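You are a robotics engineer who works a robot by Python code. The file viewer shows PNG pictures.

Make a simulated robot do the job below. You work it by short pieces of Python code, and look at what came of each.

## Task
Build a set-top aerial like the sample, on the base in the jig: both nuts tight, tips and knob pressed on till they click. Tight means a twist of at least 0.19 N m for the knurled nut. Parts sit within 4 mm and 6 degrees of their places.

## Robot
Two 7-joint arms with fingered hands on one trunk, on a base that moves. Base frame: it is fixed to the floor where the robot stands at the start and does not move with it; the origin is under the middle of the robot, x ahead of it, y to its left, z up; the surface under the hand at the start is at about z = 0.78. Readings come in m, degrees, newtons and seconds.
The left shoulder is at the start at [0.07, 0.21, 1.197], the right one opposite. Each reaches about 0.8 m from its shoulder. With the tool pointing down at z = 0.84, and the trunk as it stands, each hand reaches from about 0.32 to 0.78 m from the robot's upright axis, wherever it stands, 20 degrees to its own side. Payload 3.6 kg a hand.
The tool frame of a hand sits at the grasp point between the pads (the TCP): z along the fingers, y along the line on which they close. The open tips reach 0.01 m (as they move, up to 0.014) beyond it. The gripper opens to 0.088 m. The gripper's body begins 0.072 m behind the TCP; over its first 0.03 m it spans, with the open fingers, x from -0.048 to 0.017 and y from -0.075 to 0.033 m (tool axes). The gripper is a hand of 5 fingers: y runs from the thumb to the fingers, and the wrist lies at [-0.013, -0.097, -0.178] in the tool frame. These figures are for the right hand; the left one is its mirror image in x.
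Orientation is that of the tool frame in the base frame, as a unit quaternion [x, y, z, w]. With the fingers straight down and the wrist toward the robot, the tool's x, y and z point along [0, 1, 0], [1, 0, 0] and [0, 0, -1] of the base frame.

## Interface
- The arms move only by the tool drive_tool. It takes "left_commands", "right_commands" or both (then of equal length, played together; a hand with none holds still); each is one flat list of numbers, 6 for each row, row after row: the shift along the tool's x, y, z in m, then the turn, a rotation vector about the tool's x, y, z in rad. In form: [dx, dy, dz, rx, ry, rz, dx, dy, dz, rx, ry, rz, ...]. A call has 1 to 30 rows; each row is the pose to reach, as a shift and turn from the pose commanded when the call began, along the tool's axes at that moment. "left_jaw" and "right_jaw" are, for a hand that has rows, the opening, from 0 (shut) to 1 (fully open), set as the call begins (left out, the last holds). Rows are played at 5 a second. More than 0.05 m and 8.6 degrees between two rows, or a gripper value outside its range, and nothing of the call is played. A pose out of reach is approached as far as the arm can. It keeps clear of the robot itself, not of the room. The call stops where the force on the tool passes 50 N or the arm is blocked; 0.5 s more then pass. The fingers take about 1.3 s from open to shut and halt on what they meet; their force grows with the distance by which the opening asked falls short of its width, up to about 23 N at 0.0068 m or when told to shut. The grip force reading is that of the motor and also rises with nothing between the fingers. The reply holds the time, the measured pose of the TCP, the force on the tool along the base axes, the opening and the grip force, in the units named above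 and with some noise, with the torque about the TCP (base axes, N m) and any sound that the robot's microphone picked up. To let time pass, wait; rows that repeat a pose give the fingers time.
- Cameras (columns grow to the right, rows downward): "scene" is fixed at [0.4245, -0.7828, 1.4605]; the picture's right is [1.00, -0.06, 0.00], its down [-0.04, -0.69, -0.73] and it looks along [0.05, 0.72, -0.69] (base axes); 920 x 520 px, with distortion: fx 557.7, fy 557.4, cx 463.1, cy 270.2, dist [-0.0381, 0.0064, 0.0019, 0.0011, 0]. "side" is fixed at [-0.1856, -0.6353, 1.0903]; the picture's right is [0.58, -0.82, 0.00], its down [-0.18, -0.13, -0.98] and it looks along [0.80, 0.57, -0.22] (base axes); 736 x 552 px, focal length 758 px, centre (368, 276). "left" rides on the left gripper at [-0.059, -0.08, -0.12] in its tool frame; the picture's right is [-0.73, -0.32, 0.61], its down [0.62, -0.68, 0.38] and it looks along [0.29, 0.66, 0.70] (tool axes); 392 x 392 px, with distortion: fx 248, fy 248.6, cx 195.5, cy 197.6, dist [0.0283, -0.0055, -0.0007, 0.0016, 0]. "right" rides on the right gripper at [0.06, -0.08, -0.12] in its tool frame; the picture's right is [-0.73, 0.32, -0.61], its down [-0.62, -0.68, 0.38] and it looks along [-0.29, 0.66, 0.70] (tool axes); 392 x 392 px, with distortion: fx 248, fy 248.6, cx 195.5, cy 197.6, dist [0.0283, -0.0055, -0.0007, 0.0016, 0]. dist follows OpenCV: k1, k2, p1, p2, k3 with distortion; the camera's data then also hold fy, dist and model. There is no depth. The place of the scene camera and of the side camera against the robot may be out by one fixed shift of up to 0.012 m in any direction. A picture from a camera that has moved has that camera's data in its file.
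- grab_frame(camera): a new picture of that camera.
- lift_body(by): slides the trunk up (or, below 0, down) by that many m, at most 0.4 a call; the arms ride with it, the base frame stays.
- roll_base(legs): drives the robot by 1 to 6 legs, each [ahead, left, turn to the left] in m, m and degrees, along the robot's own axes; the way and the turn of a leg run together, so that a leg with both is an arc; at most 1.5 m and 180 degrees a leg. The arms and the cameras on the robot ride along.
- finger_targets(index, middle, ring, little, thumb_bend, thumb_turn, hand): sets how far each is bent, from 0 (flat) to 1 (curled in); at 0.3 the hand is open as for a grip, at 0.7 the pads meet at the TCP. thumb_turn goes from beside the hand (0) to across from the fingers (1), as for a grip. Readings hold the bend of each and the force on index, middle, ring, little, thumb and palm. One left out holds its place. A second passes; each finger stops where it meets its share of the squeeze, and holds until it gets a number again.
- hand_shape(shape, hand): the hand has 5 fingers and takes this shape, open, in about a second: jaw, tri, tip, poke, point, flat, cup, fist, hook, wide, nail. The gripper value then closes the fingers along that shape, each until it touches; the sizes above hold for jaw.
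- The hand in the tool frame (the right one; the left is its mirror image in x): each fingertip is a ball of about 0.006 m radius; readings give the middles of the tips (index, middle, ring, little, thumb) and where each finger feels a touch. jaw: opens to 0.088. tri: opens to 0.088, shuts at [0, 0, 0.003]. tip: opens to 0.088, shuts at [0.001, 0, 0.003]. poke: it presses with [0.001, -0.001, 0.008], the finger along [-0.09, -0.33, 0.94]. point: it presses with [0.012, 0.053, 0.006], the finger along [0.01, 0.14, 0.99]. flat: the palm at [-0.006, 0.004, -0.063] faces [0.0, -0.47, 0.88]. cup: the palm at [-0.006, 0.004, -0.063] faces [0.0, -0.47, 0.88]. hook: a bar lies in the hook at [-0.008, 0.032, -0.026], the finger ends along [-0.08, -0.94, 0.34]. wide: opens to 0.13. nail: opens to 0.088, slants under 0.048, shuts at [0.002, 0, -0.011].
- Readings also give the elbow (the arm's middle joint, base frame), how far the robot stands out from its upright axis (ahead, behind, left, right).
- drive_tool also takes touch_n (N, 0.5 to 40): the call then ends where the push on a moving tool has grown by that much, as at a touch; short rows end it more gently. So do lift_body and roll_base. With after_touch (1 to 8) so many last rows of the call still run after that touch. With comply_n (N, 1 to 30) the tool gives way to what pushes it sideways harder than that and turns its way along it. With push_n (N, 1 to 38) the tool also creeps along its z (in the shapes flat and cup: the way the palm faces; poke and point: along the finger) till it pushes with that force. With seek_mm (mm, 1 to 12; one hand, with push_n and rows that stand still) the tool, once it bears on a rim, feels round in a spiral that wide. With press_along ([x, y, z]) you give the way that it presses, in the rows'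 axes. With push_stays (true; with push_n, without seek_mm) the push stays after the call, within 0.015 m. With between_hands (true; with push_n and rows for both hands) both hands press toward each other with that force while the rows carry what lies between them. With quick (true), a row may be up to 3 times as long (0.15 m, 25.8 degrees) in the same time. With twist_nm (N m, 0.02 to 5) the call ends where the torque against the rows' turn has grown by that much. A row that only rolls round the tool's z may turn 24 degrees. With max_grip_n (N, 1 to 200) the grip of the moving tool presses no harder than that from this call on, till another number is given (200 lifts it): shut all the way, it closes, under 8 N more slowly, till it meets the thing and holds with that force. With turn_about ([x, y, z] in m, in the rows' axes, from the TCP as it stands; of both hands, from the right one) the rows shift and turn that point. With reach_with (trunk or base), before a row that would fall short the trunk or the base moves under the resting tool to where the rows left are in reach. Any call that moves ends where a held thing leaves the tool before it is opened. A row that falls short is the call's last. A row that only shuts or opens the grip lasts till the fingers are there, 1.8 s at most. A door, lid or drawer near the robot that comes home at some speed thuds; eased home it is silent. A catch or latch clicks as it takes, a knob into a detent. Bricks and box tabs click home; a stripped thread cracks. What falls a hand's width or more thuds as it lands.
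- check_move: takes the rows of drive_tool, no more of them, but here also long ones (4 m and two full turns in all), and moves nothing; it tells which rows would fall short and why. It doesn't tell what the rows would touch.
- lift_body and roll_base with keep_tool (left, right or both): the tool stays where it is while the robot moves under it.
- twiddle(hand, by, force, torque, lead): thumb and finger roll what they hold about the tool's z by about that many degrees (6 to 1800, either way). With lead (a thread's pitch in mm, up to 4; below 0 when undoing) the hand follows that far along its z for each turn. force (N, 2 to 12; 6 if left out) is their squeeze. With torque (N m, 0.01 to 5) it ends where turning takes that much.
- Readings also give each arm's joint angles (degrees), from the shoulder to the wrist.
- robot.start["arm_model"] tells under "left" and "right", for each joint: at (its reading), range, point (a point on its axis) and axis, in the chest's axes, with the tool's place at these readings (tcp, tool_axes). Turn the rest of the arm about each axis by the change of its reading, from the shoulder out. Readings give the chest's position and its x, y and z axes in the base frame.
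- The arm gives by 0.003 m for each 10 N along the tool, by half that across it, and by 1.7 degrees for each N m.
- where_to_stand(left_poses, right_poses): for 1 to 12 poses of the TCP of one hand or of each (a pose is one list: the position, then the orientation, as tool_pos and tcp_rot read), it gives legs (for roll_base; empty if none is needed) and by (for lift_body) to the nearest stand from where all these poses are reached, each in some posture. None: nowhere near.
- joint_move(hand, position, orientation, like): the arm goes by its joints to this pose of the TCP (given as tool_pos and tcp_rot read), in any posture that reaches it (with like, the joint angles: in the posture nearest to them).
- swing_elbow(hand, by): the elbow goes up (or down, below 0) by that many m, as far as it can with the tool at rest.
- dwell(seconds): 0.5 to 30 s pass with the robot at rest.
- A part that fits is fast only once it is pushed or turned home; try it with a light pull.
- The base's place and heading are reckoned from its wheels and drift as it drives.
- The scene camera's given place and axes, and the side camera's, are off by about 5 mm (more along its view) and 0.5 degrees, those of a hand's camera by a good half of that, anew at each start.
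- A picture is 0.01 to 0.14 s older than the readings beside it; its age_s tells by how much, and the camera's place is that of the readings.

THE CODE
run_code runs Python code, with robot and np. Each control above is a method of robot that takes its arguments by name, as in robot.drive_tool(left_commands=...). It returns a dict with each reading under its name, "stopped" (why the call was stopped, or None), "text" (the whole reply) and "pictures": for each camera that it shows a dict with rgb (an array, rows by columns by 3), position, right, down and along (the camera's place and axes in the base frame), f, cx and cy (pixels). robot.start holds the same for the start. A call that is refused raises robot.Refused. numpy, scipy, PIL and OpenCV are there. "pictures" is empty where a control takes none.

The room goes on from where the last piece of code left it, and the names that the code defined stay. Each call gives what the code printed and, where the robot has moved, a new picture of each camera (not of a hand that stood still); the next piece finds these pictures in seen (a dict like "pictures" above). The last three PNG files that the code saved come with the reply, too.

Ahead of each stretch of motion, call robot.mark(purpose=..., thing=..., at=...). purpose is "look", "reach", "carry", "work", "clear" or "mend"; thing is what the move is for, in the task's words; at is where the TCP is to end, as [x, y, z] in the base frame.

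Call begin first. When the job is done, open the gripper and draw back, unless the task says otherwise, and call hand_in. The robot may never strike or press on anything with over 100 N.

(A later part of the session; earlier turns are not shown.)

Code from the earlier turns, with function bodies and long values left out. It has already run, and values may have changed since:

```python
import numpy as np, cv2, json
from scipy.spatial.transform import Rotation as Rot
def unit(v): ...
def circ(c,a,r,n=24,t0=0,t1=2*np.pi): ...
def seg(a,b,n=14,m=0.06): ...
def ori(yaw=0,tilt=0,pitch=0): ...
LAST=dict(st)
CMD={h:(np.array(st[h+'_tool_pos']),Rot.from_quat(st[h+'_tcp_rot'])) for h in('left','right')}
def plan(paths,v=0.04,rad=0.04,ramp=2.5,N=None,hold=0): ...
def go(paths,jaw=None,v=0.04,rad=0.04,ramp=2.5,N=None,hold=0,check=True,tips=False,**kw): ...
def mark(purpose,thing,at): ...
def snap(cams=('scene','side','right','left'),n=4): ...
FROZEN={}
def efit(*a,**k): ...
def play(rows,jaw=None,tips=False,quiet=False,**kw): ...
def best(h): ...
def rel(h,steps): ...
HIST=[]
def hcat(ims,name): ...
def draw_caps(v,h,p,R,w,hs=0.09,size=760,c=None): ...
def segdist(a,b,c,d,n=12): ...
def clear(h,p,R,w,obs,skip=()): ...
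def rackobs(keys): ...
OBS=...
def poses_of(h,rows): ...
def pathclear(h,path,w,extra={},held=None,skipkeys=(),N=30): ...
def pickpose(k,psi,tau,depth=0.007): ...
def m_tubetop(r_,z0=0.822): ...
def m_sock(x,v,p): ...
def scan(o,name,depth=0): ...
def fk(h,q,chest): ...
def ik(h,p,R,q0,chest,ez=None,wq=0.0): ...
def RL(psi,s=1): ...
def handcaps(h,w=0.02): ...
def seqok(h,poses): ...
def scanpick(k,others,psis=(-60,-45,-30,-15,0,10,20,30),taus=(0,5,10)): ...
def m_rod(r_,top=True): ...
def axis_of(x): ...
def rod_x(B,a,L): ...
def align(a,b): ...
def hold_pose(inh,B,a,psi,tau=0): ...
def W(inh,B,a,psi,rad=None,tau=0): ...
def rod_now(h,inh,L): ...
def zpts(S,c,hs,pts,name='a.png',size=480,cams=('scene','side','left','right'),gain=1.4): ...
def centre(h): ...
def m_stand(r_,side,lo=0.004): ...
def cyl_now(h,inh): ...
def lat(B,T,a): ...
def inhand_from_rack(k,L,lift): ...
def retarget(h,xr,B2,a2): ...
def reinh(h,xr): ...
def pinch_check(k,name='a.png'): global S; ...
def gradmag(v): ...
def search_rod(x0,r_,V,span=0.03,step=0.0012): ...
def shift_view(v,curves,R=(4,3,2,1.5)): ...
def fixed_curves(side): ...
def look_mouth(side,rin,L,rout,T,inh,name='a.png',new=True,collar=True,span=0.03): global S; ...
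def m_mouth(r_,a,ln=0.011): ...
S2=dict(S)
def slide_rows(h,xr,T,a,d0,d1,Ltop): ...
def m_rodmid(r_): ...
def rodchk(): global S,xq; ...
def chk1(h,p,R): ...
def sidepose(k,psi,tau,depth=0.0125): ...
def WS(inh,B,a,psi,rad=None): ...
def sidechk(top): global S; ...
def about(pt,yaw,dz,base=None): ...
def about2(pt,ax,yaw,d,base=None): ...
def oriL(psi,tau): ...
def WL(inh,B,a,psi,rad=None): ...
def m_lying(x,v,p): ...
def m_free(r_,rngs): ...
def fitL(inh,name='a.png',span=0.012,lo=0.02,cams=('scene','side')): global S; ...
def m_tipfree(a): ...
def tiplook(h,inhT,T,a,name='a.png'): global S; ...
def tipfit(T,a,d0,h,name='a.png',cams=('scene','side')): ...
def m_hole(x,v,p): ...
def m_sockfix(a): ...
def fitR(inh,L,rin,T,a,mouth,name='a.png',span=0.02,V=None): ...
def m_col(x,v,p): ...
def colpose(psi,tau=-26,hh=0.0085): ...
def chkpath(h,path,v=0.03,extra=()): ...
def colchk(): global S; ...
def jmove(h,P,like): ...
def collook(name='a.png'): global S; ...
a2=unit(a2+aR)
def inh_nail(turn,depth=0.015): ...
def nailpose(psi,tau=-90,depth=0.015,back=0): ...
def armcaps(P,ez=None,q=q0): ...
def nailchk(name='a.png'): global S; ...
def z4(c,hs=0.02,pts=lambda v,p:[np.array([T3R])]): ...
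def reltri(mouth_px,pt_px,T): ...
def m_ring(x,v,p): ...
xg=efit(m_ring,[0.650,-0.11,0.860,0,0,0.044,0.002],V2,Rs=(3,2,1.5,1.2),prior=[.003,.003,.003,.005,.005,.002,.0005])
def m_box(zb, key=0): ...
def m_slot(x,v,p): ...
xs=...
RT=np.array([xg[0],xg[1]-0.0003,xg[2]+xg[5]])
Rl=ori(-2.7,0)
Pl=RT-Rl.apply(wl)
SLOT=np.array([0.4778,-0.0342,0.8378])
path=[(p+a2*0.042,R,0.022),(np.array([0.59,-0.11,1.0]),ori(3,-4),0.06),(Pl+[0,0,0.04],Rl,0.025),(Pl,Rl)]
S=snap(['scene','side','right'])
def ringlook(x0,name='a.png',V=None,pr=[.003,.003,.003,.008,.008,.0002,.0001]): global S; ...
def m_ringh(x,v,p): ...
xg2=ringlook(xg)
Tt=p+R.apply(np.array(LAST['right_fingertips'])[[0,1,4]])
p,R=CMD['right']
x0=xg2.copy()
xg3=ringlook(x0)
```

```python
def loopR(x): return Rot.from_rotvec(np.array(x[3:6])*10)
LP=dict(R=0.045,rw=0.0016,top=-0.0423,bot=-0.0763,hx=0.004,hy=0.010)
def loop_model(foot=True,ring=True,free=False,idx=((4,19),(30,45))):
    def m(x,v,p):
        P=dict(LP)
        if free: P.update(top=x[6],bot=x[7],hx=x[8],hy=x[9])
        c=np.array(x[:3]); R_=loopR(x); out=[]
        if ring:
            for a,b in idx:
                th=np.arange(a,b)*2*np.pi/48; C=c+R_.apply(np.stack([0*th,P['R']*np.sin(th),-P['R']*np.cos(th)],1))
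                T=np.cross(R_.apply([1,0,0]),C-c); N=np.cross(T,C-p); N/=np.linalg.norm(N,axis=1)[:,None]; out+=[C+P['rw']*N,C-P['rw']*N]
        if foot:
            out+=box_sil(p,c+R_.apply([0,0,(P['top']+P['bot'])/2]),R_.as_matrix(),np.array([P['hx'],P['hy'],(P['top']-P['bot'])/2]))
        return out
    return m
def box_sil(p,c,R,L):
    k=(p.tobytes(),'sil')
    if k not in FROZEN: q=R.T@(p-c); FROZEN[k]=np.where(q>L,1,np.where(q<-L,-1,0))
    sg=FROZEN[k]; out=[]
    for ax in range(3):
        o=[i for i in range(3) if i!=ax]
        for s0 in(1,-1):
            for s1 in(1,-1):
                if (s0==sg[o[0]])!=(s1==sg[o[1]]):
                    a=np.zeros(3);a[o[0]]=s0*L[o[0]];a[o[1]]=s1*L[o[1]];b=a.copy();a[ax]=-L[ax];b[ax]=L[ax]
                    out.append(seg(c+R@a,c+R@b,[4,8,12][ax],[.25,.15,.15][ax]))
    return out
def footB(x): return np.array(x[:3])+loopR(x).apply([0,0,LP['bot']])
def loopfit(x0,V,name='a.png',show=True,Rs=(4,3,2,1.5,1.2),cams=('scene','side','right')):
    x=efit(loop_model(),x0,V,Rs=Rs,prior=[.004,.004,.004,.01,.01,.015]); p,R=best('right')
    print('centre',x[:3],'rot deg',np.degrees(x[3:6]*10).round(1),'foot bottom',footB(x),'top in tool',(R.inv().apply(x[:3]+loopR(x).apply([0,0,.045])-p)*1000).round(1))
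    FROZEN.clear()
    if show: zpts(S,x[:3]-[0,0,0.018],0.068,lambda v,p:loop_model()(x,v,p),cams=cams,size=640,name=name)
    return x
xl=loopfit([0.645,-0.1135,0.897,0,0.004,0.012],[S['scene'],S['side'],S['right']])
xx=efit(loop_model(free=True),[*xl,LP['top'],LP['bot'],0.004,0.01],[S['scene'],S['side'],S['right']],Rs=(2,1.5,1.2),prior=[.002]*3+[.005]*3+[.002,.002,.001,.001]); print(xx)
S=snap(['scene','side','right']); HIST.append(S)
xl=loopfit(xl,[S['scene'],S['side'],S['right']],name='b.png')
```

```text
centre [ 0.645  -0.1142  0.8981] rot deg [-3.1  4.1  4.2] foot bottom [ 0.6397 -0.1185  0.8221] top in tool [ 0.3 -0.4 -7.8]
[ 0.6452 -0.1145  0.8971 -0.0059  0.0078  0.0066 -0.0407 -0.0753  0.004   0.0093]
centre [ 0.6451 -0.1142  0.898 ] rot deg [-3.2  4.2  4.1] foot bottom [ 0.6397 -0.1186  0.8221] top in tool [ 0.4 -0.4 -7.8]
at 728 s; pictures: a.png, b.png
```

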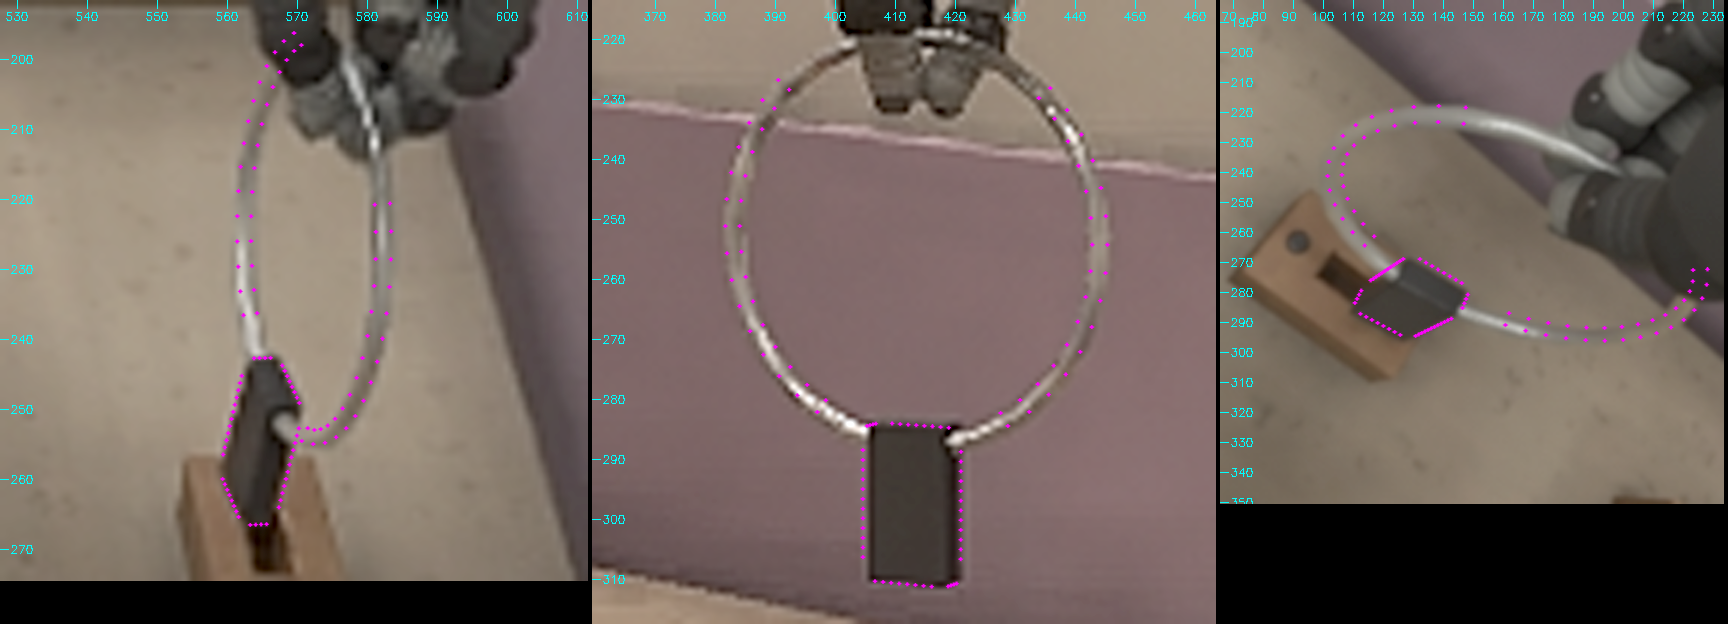

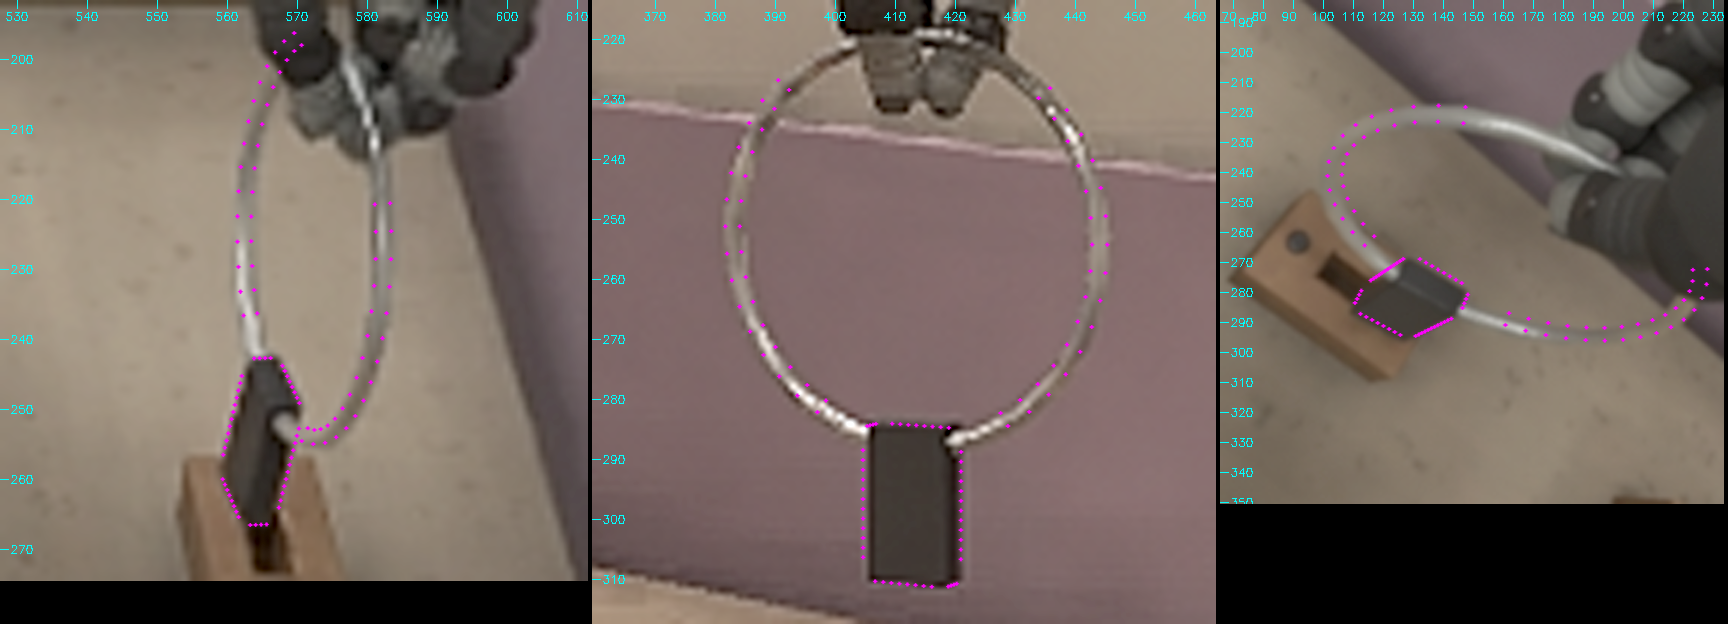

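```python
LP.update(top=-0.0415,bot=-0.076,hy=0.0097)
p,R=CMD['right']; pb,Rb=best('right'); inhL=(Rb.inv().apply(xl[:3]-pb),Rb.inv()*loopR(xl))
Rs_=Rot.from_euler('z',-6.2,degrees=True)*R; Pa=np.array([SLOT[0]+0.003,SLOT[1]+0.002,SLOT[2]+0.010+0.113])
path=[(np.array([0.635,-0.095,1.0]),R,0.06),(np.array([0.565,-0.034,1.056]),Rs_,0.04),(np.array([Pa[0],Pa[1],1.056]),Rs_,0.035),(Pa,Rs_)]
rows=plan({'right':path},v=0.018,ramp=4)['right']; print(len(rows),chkpath('right',path,0.018,extra=[(Pa-[0,0,0.03],Rs_)]))
ob={k:OBS[k] for k in('rodL','rodR','sockL','sockR')}; worst=[]
th=np.linspace(0,2*np.pi,72); ringl=np.vstack([np.stack([0*th,.045*np.sin(th),.045*np.cos(th)],1),[[0,s*.01,z] for s in(1,-1) for z in(-.05,-.06,-.076)]])
for P_,R_ in poses_of('right',plan({'right':path},N=30)['right']):
    C=P_+R_.apply(inhL[0])+(R_*inhL[1]).apply(ringl); dm=9
    for k,(a,b,r_) in ob.items():
        a=np.array(a);b=np.array(b);t=np.clip((C-a)@(b-a)/((b-a)@(b-a)),0,1); dm=min(dm,np.linalg.norm(C-a-t[:,None]*(b-a),axis=1).min()-r_-0.002)
    worst.append((round(dm*1000),round(clear('right',P_,R_,0,ob)[0]*1000)))
print(worst)
```

```text
23 every row is in reach
[(120, 86), (119, 90), (116, 91), (112, 90), (107, 90), (103, 91), (100, 91), (97, 93), (91, 93), (84, 93), (76, 93), (69, 94), (63, 96), (57, 96), (49, 96), (42, 93), (35, 89), (28, 87), (24, 84), (24, 82), (27, 79), (29, 74), (29, 67), (28, 61), (27, 55), (25, 52), (24, 44), (24, 35), (23, 30), (23, 28)]
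at 728 s; pictures: scene, side
```

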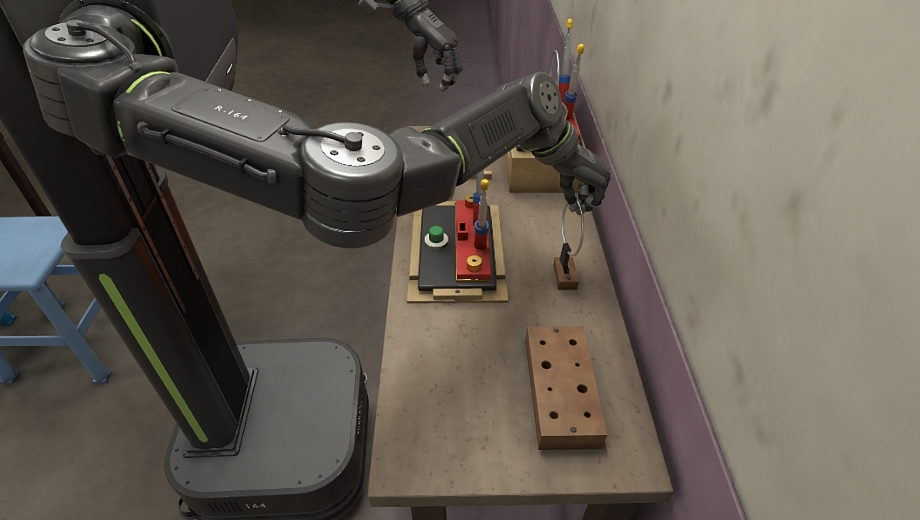

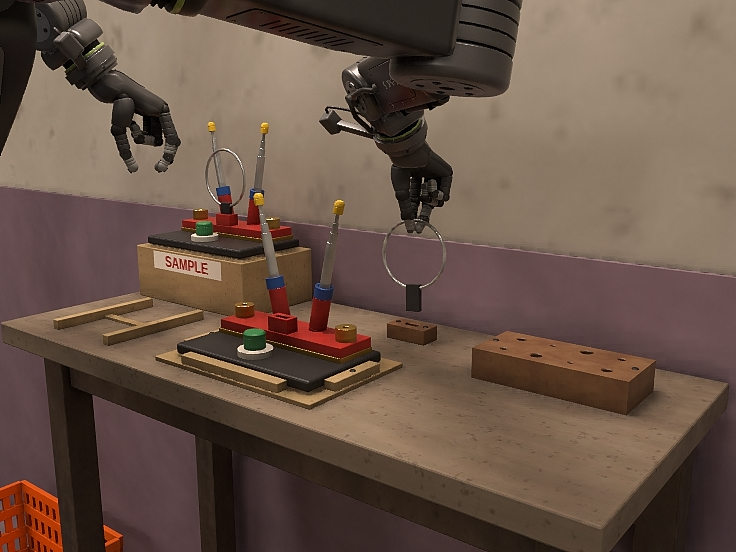

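```python
mark('carry','loop',Pa)
go({'right':path},v=0.018,ramp=4,tips=True,check=False)
S=snap(['scene','side','right','left']); HIST.append(S)
pb,Rb=best('right'); x0=np.array([*(pb+Rb.apply(inhL[0])),*((Rb*inhL[1]).as_rotvec()/10)]); print(x0,np.degrees(x0[3:]*10))
FROZEN.clear(); zpts(S,x0[:3]-[0,0,0.022],0.07,lambda v,p:loop_model()(x0,v,p),cams=('scene','side','right'),size=640,name='a.png')
zpts(S,SLOT+[0,0,0.015],0.035,None,cams=('scene','side','right','left'),size=480,name='b.png')
```

```text
t 733.8 stopped: None
   right joints allow a turn about the tool's z of [90.0, -60.0]
  right [ 0.4793 -0.0342  0.9593] err mm [-1.5 -2.  -1.5] deg [-0.01 -0.16 -0.04] F [0.0, -0.4, -0.1] T [-0.02, -0.02, 0.0] open 0.0002 grip 3.0 [0.1, 0.0, 0.1, 0.0, 0.0, 0.0]
    tips [[0.0062, 0.0037, 0.0042], [-0.0087, 0.001, 0.0039], [-0.0215, -0.0047, -0.051], [-0.0316, -0.0057, -0.0565], [0.0006, -0.0056, 0.0018]] joints [111.1, 18.9, -124.0, 118.1, -123.7, 68.1, -64.8]
[ 0.4761 -0.0356  0.9225 -0.0048  0.0071 -0.0034] [-2.7728  4.079  -1.9212]
at 734 s; pictures: scene, right, side, a.png, b.png
```

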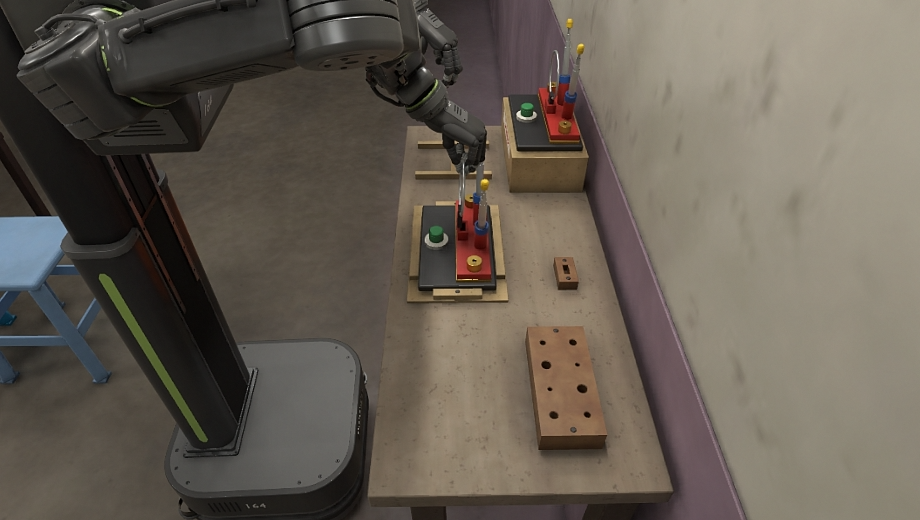

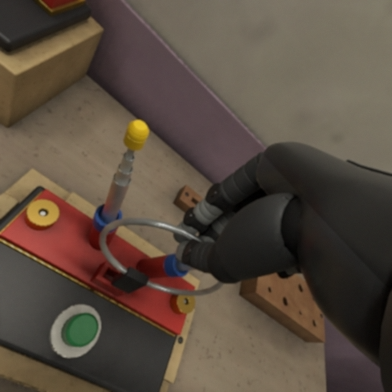

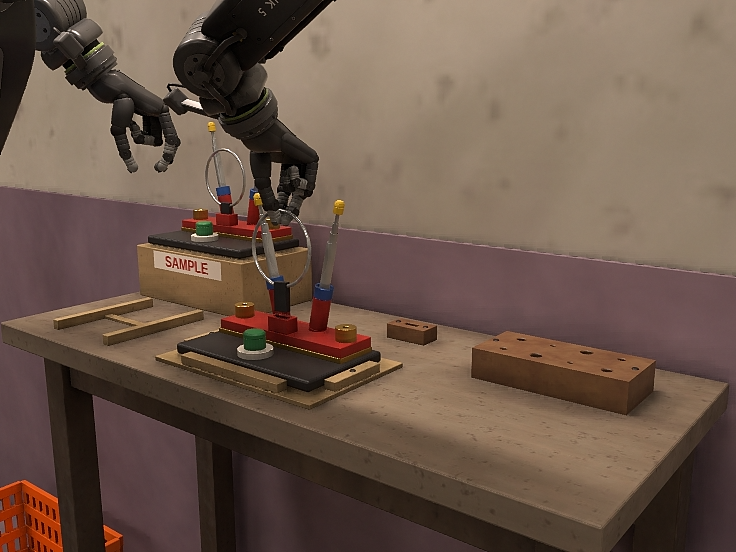

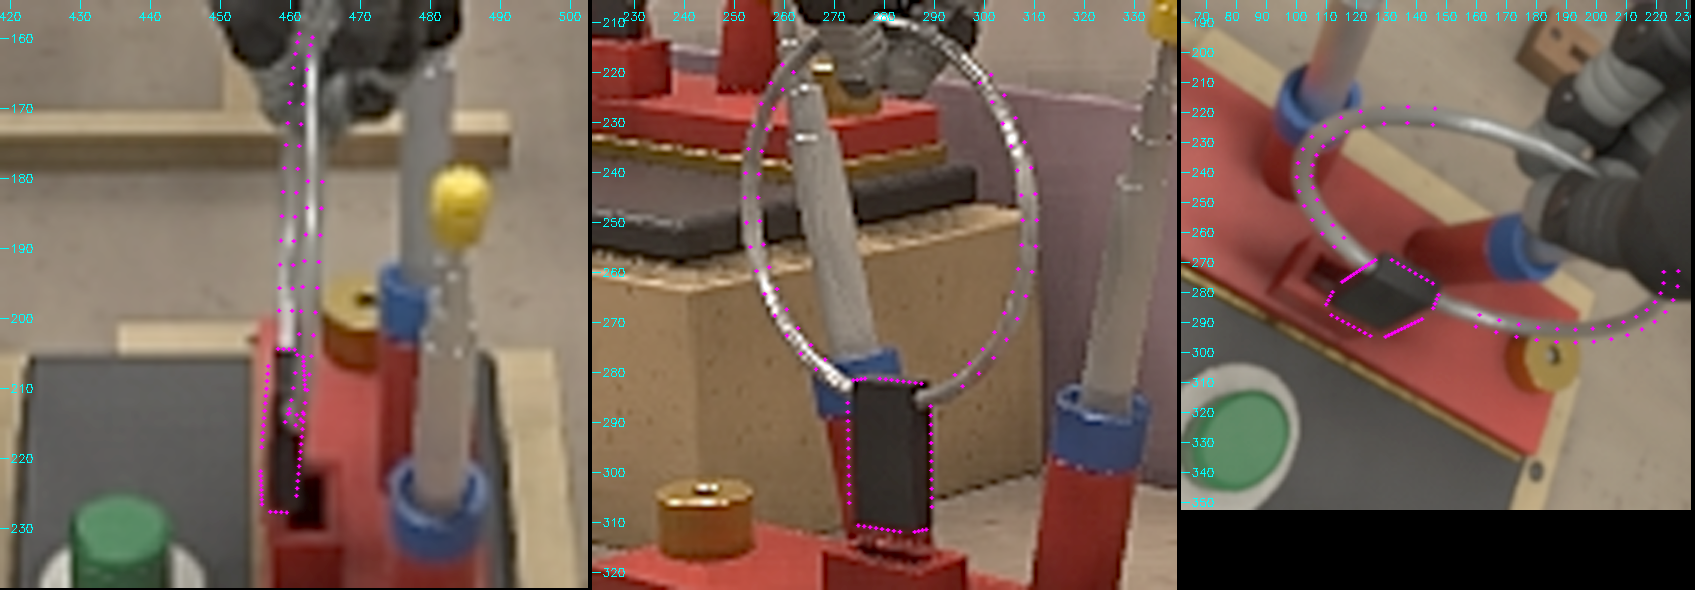

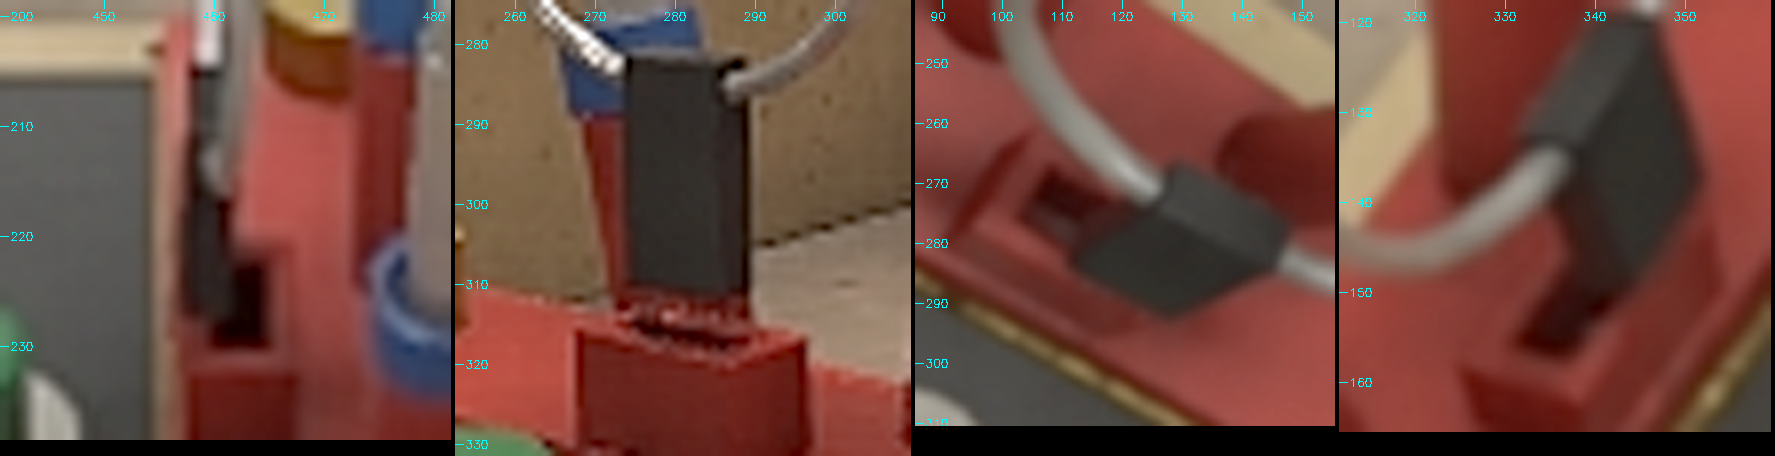

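```python
xsl=xs.copy(); RSL=Rot.from_euler('z',xsl[3]*10)
def box_reg(v,p):
    # outline of the box and the block's edges that the foot does not hide
    c=xsl[:3]; f=lambda a,b,z=0: c+RSL.apply([a,b,z]); hx,hy=xsl[4],xsl[5]; ix,iy=0.0046,0.0107; H=-0.0165
    if v['cam']=='scene': return [seg(f(-hx,-hy),f(hx,-hy),8,.15),seg(f(-hx,-hy,H),f(hx,-hy,H),8,.15),seg(f(-hx,-hy),f(-hx,-hy,H),8,.15),seg(f(hx,-hy),f(hx,-hy,H),8,.15)]
    if v['cam']=='side': return [seg(f(-hx,hy),f(-hx,-hy),10,.1),seg(f(-hx,-hy),f(hx,-hy),6,.15),seg(f(-hx,hy),f(-hx,hy,H),8,.15),seg(f(hx,-hy),f(hx,-hy,H),8,.15)]
    if v['cam']=='right': return [seg(f(-hx,hy),f(hx,hy),8,.15),seg(f(-ix,iy),f(ix,iy),6,.2),seg(f(-hx,hy),f(-hx,0),8,.15),seg(f(-ix,iy),f(-ix,iy*.4),4,.2),seg(f(ix,iy),f(ix,iy*.5),4,.2)]
    return [seg(f(-hx,hy),f(hx,hy),8,.15),seg(f(-ix,iy),f(ix,iy),6,.2),seg(f(-hx,hy),f(-hx,0),8,.15),seg(f(-ix,iy),f(-ix,iy*.3),4,.2),seg(f(ix,iy),f(ix,iy*.5),4,.2)]
def loopmeas(x0,cams=('scene','side','right','left'),new=False):
    global S,S2
    if new: S=snap(['scene','side','right','left']); HIST.append(S)
    S2={c:(shift_view(S[c],box_reg,R=(3,2,1.5)) if c in('right','left') else S[c]) for c in S}
    print('shifts',{c:(round(S2[c]['cx']-S[c]['cx'],2),round(S2[c]['cy']-S[c]['cy'],2)) for c in('right','left')})
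    def m(x,v,p): return loop_model(ring=v['cam']!='scene',idx=((4,17),(32,45)))(x,v,p)
    x=efit(m,x0,[S2[c] for c in cams],Rs=(3,2,1.5,1.2),prior=[.004,.004,.003,.008,.008,.008])
    B=footB(x); print('rot deg',np.degrees(x[3:6]*10).round(1),'foot bottom - slot (slot axes) mm',(RSL.inv().apply(B-xsl[:3])*1000).round(2),'top - slot',(RSL.inv().apply(x[:3]+loopR(x).apply([0,0,.045])-xsl[:3])*1000).round(1))
    FROZEN.clear(); f=lambda v,p:m(x,v,p)+box_reg(v,p)
    zpts(S2,xsl[:3]+[0,0,0.012],0.032,f,cams=('scene','side'),size=850,name='a.png'); zpts(S2,xsl[:3]+[0,0,0.012],0.032,f,cams=('right','left'),size=850,name='b.png')
    return x
x0[0]+=0.001; x0[4]=0.006
xl=loopmeas(x0)
```

```text
shifts {'right': (np.float64(-0.61), np.float64(-1.23)), 'left': (np.float64(0.23), np.float64(0.73))}
rot deg [-3.1  2.7 -0.9] foot bottom - slot (slot axes) mm [-5.45 -5.58  8.83] top - slot [ -0.    1.2 129.5]
at 734 s; pictures: a.png, b.png
```

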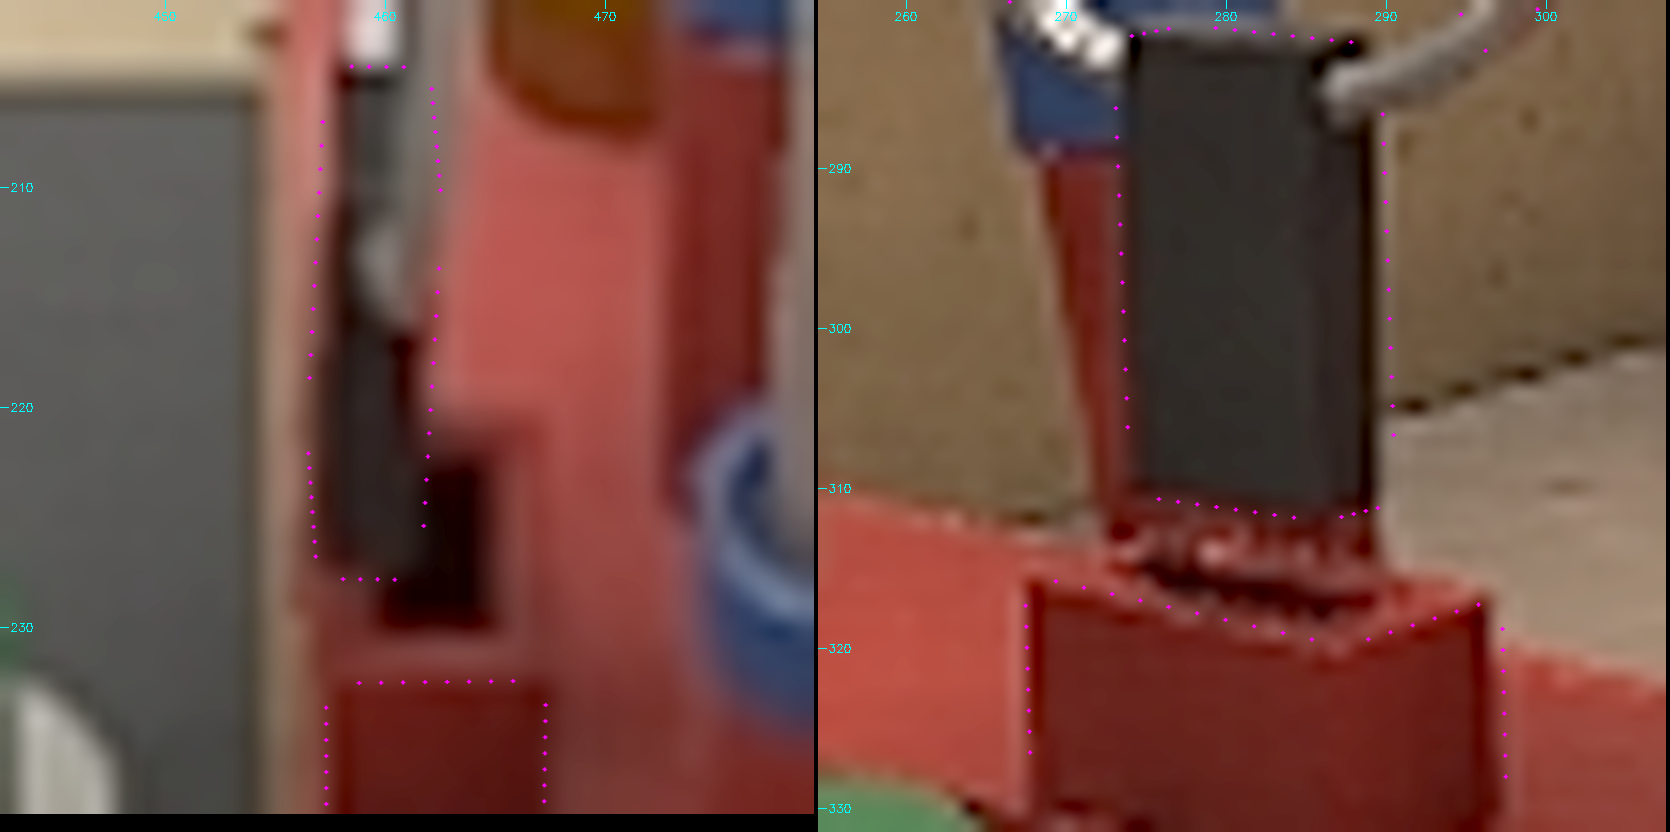

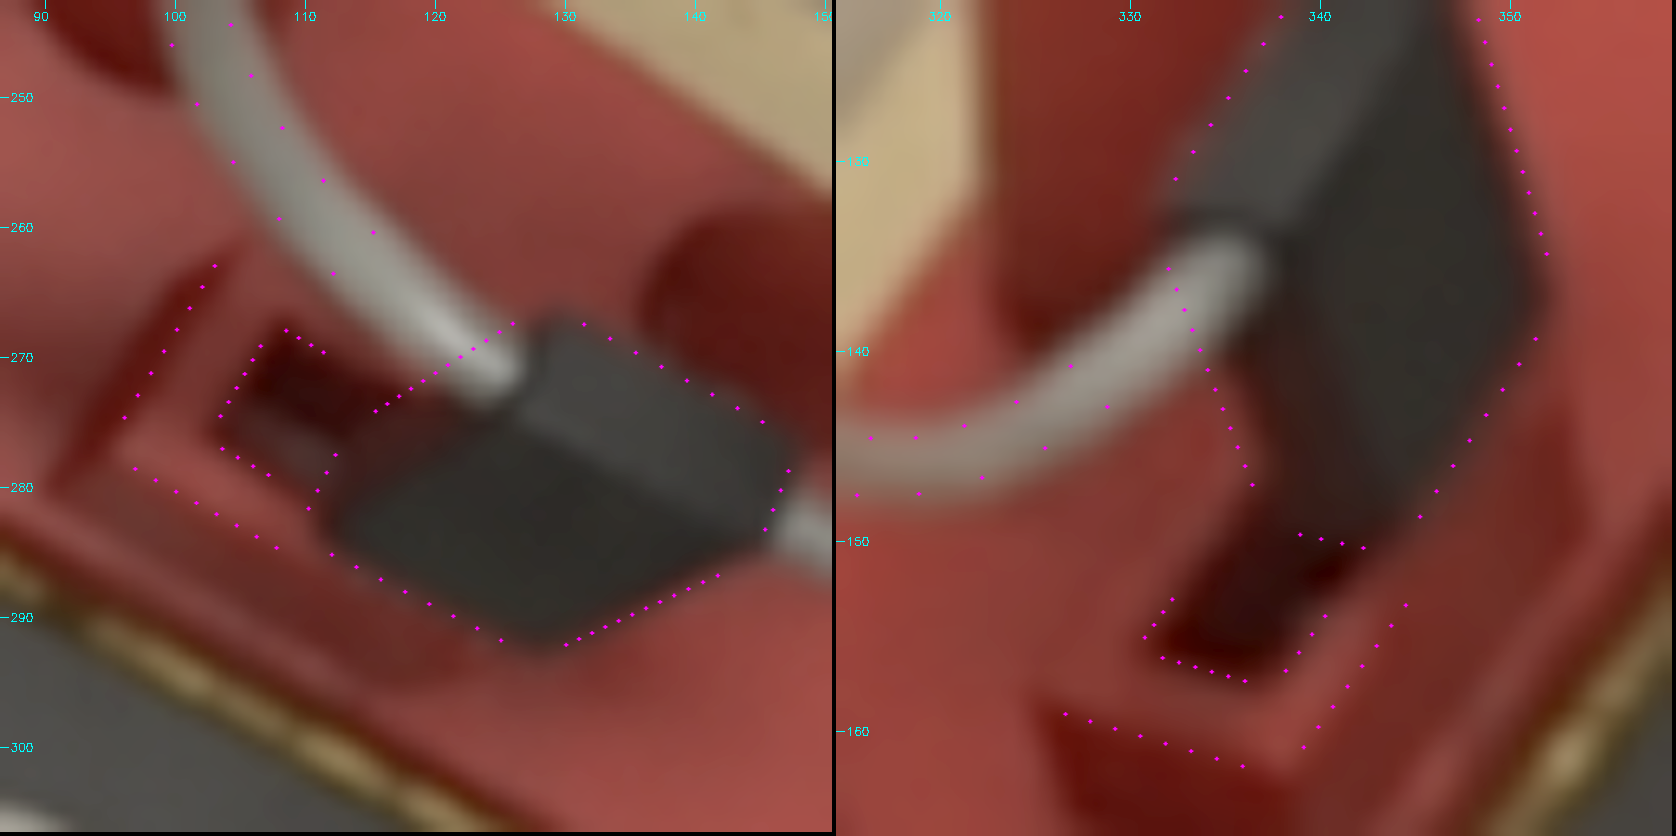

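```python
def loop_to(x,off,Rw=None):
    p,R=CMD['right']; dR=(Rw or RSL)*loopR(x).inv(); return xsl[:3]+RSL.apply(off)+dR.apply(p-footB(x)),dR*R
pe,Re=loop_to(xl,[0,0,0.0035]); print(pe-CMD['right'][0],clear('right',pe-[0,0,0.022],Re,0.01,ob))
print(chkpath('right',[(pe,Re)],0.005,extra=[(pe-[0,0,0.022],Re)]))
mark('carry','loop',pe)
go({'right':[(pe,Re)]},v=0.005,ramp=2.5,tips=True)
x0=np.array([*(xsl[:3]+[0,0,0.0035-LP['bot']]),0,0,xsl[3]])
xl=loopmeas(x0,new=True)
```

```text
[ 0.0003 -0.0009 -0.0048] (np.float64(0.016097851389946054), 14, 'rodR')
every row is in reach
t 735.7 stopped: None
   right joints allow a turn about the tool's z of [110.0, -60.0]
  right [ 0.4804 -0.0348  0.9551] err mm [-0.7 -1.7 -0.9] deg [-0.18  0.09  0.09] F [-0.9, -0.2, -0.6] T [-0.05, 0.03, 0.01] open 0.0002 grip 3.0 [0.0, 0.0, 0.0, 0.0, 0.0, 0.0]
    tips [[0.0062, 0.0037, 0.0042], [-0.0087, 0.001, 0.0039], [-0.0215, -0.0047, -0.051], [-0.0316, -0.0057, -0.0565], [0.0006, -0.0056, 0.0018]] joints [109.7, 20.3, -124.6, 119.9, -129.3, 68.6, -59.6]
shifts {'right': (np.float64(-1.91), np.float64(-0.43)), 'left': (np.float64(0.35), np.float64(0.67))}
rot deg [-1.2  1.4 -2.1] foot bottom - slot (slot axes) mm [-1.22 -2.54  2.6 ] top - slot [  1.7   0.1 123.5]
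at 736 s; pictures: scene, right, side, a.png, b.png
```

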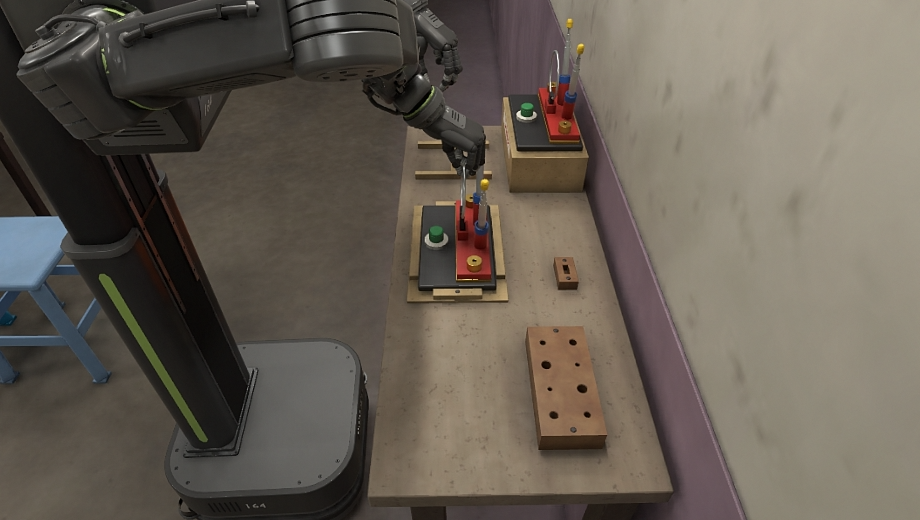

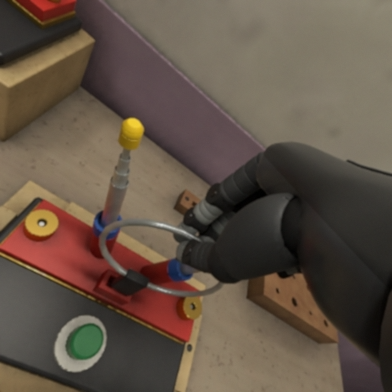

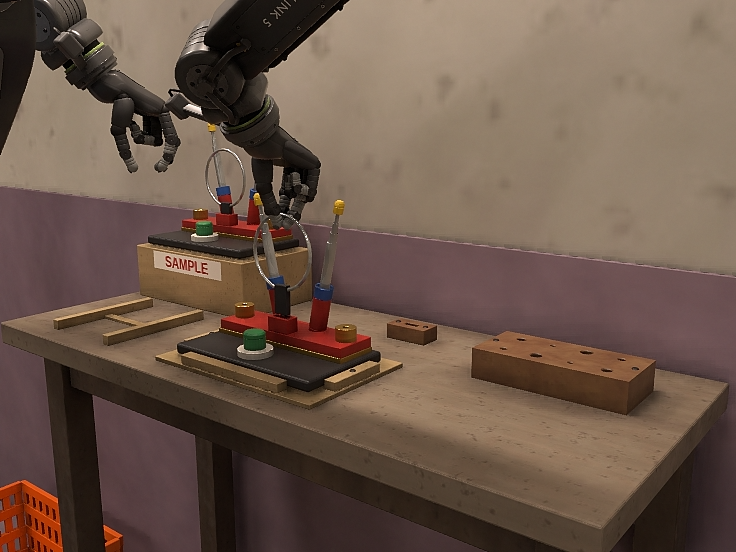

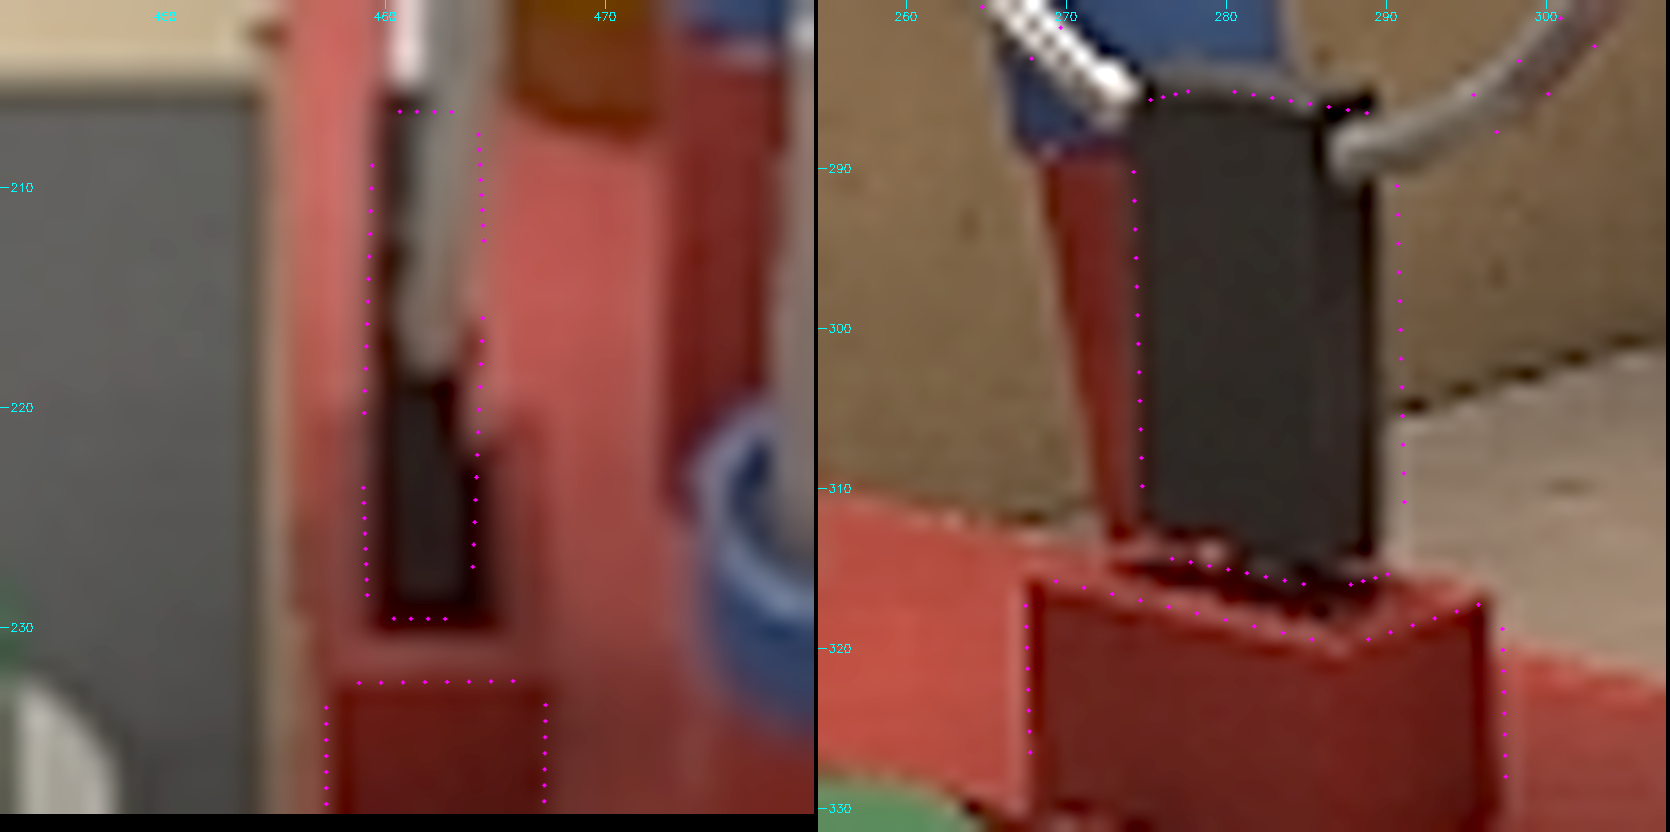

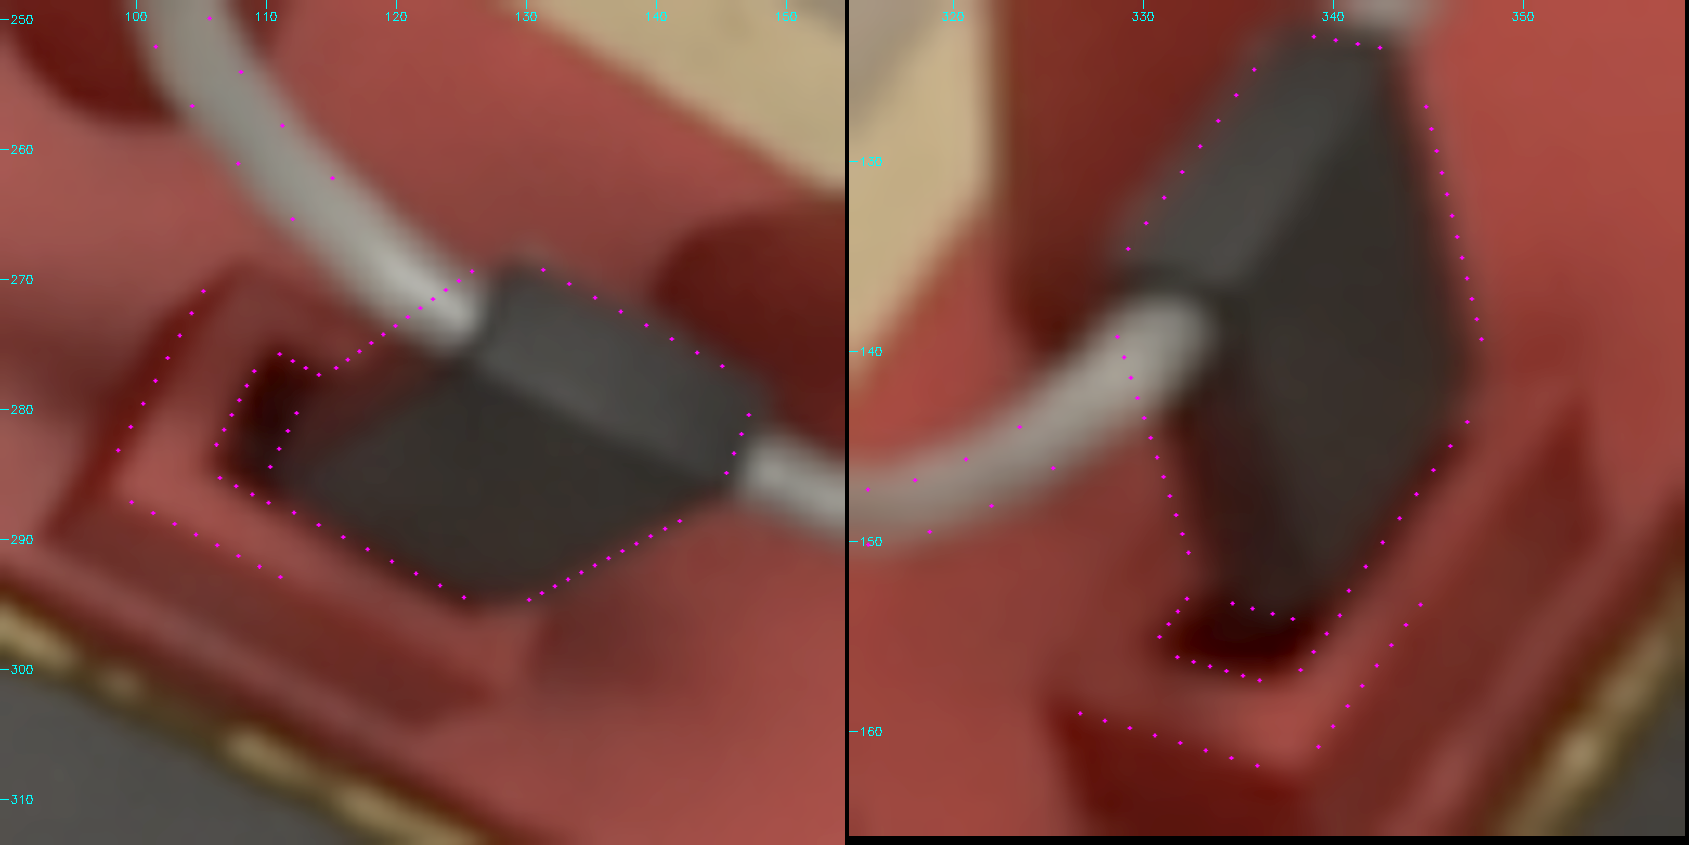

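```python
def loopmeas2(x0,cams=('scene','side','right','left'),free=False,show=True,ring=False):
    def m(x,v,p): return loop_model(ring=ring and v['cam']!='scene',free=free,idx=((4,17),(32,45)))(x,v,p)
    pr=[.004,.004,.003,.002,.002,.002]; x0=list(x0[:6])
    if free: x0+=[LP['top'],LP['bot'],LP['hx'],LP['hy']]; pr+=[.00001,.002,.001,.001]
    x=efit(m,x0,[S2[c] for c in cams],Rs=(2.5,2,1.5,1.2,1.2),prior=pr)
    B=np.array(x[:3])+loopR(x).apply([0,0,x[7] if free else LP['bot']])
    print(cams,'rot',np.degrees(x[3:6]*10).round(1),'foot-slot',(RSL.inv().apply(B-xsl[:3])*1000).round(2),x[6:])
    if show:
        FROZEN.clear(); f=lambda v,p:m(x,v,p)+box_reg(v,p)
        zpts(S2,xsl[:3]+[0,0,0.012],0.032,f,cams=('scene','side'),size=850,name='a.png'); zpts(S2,xsl[:3]+[0,0,0.012],0.032,f,cams=('right','left'),size=850,name='b.png')
    return x
x0=xl.copy(); x0[2]+=0.0012; x0[1]+=0.001; x0[3:5]*=0.3
LP.update(hx=0.0037,hy=0.0093)
for cams in(('scene','side'),('right','left'),('side','left'),('scene','side','left')): loopmeas2(x0,cams,free=True,show=False)
xx=loopmeas2(x0,free=True)
```

```text
('scene', 'side') rot [ 0.6  0.2 -2.8] foot-slot [-0.5  -0.46  3.61] [-0.0415 -0.0745  0.0042  0.0086]
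('right', 'left') rot [ 1.6  3.1 -2.1] foot-slot [-1.86 -2.03  0.54] [-0.0415 -0.0791  0.0036  0.0095]
('side', 'left') rot [-0.3  1.9 -2. ] foot-slot [-1.9  -1.69  4.01] [-0.0415 -0.0749  0.0049  0.0079]
('scene', 'side', 'left') rot [-1.   1.2 -2.9] foot-slot [-1.68 -1.89  4.06] [-0.0415 -0.0757  0.0035  0.0094]
('scene', 'side', 'right', 'left') rot [ 0.6  1.5 -2.7] foot-slot [-1.83 -1.66  0.15] [-0.0415 -0.081   0.0035  0.0095]
at 736 s; pictures: a.png, b.png
```

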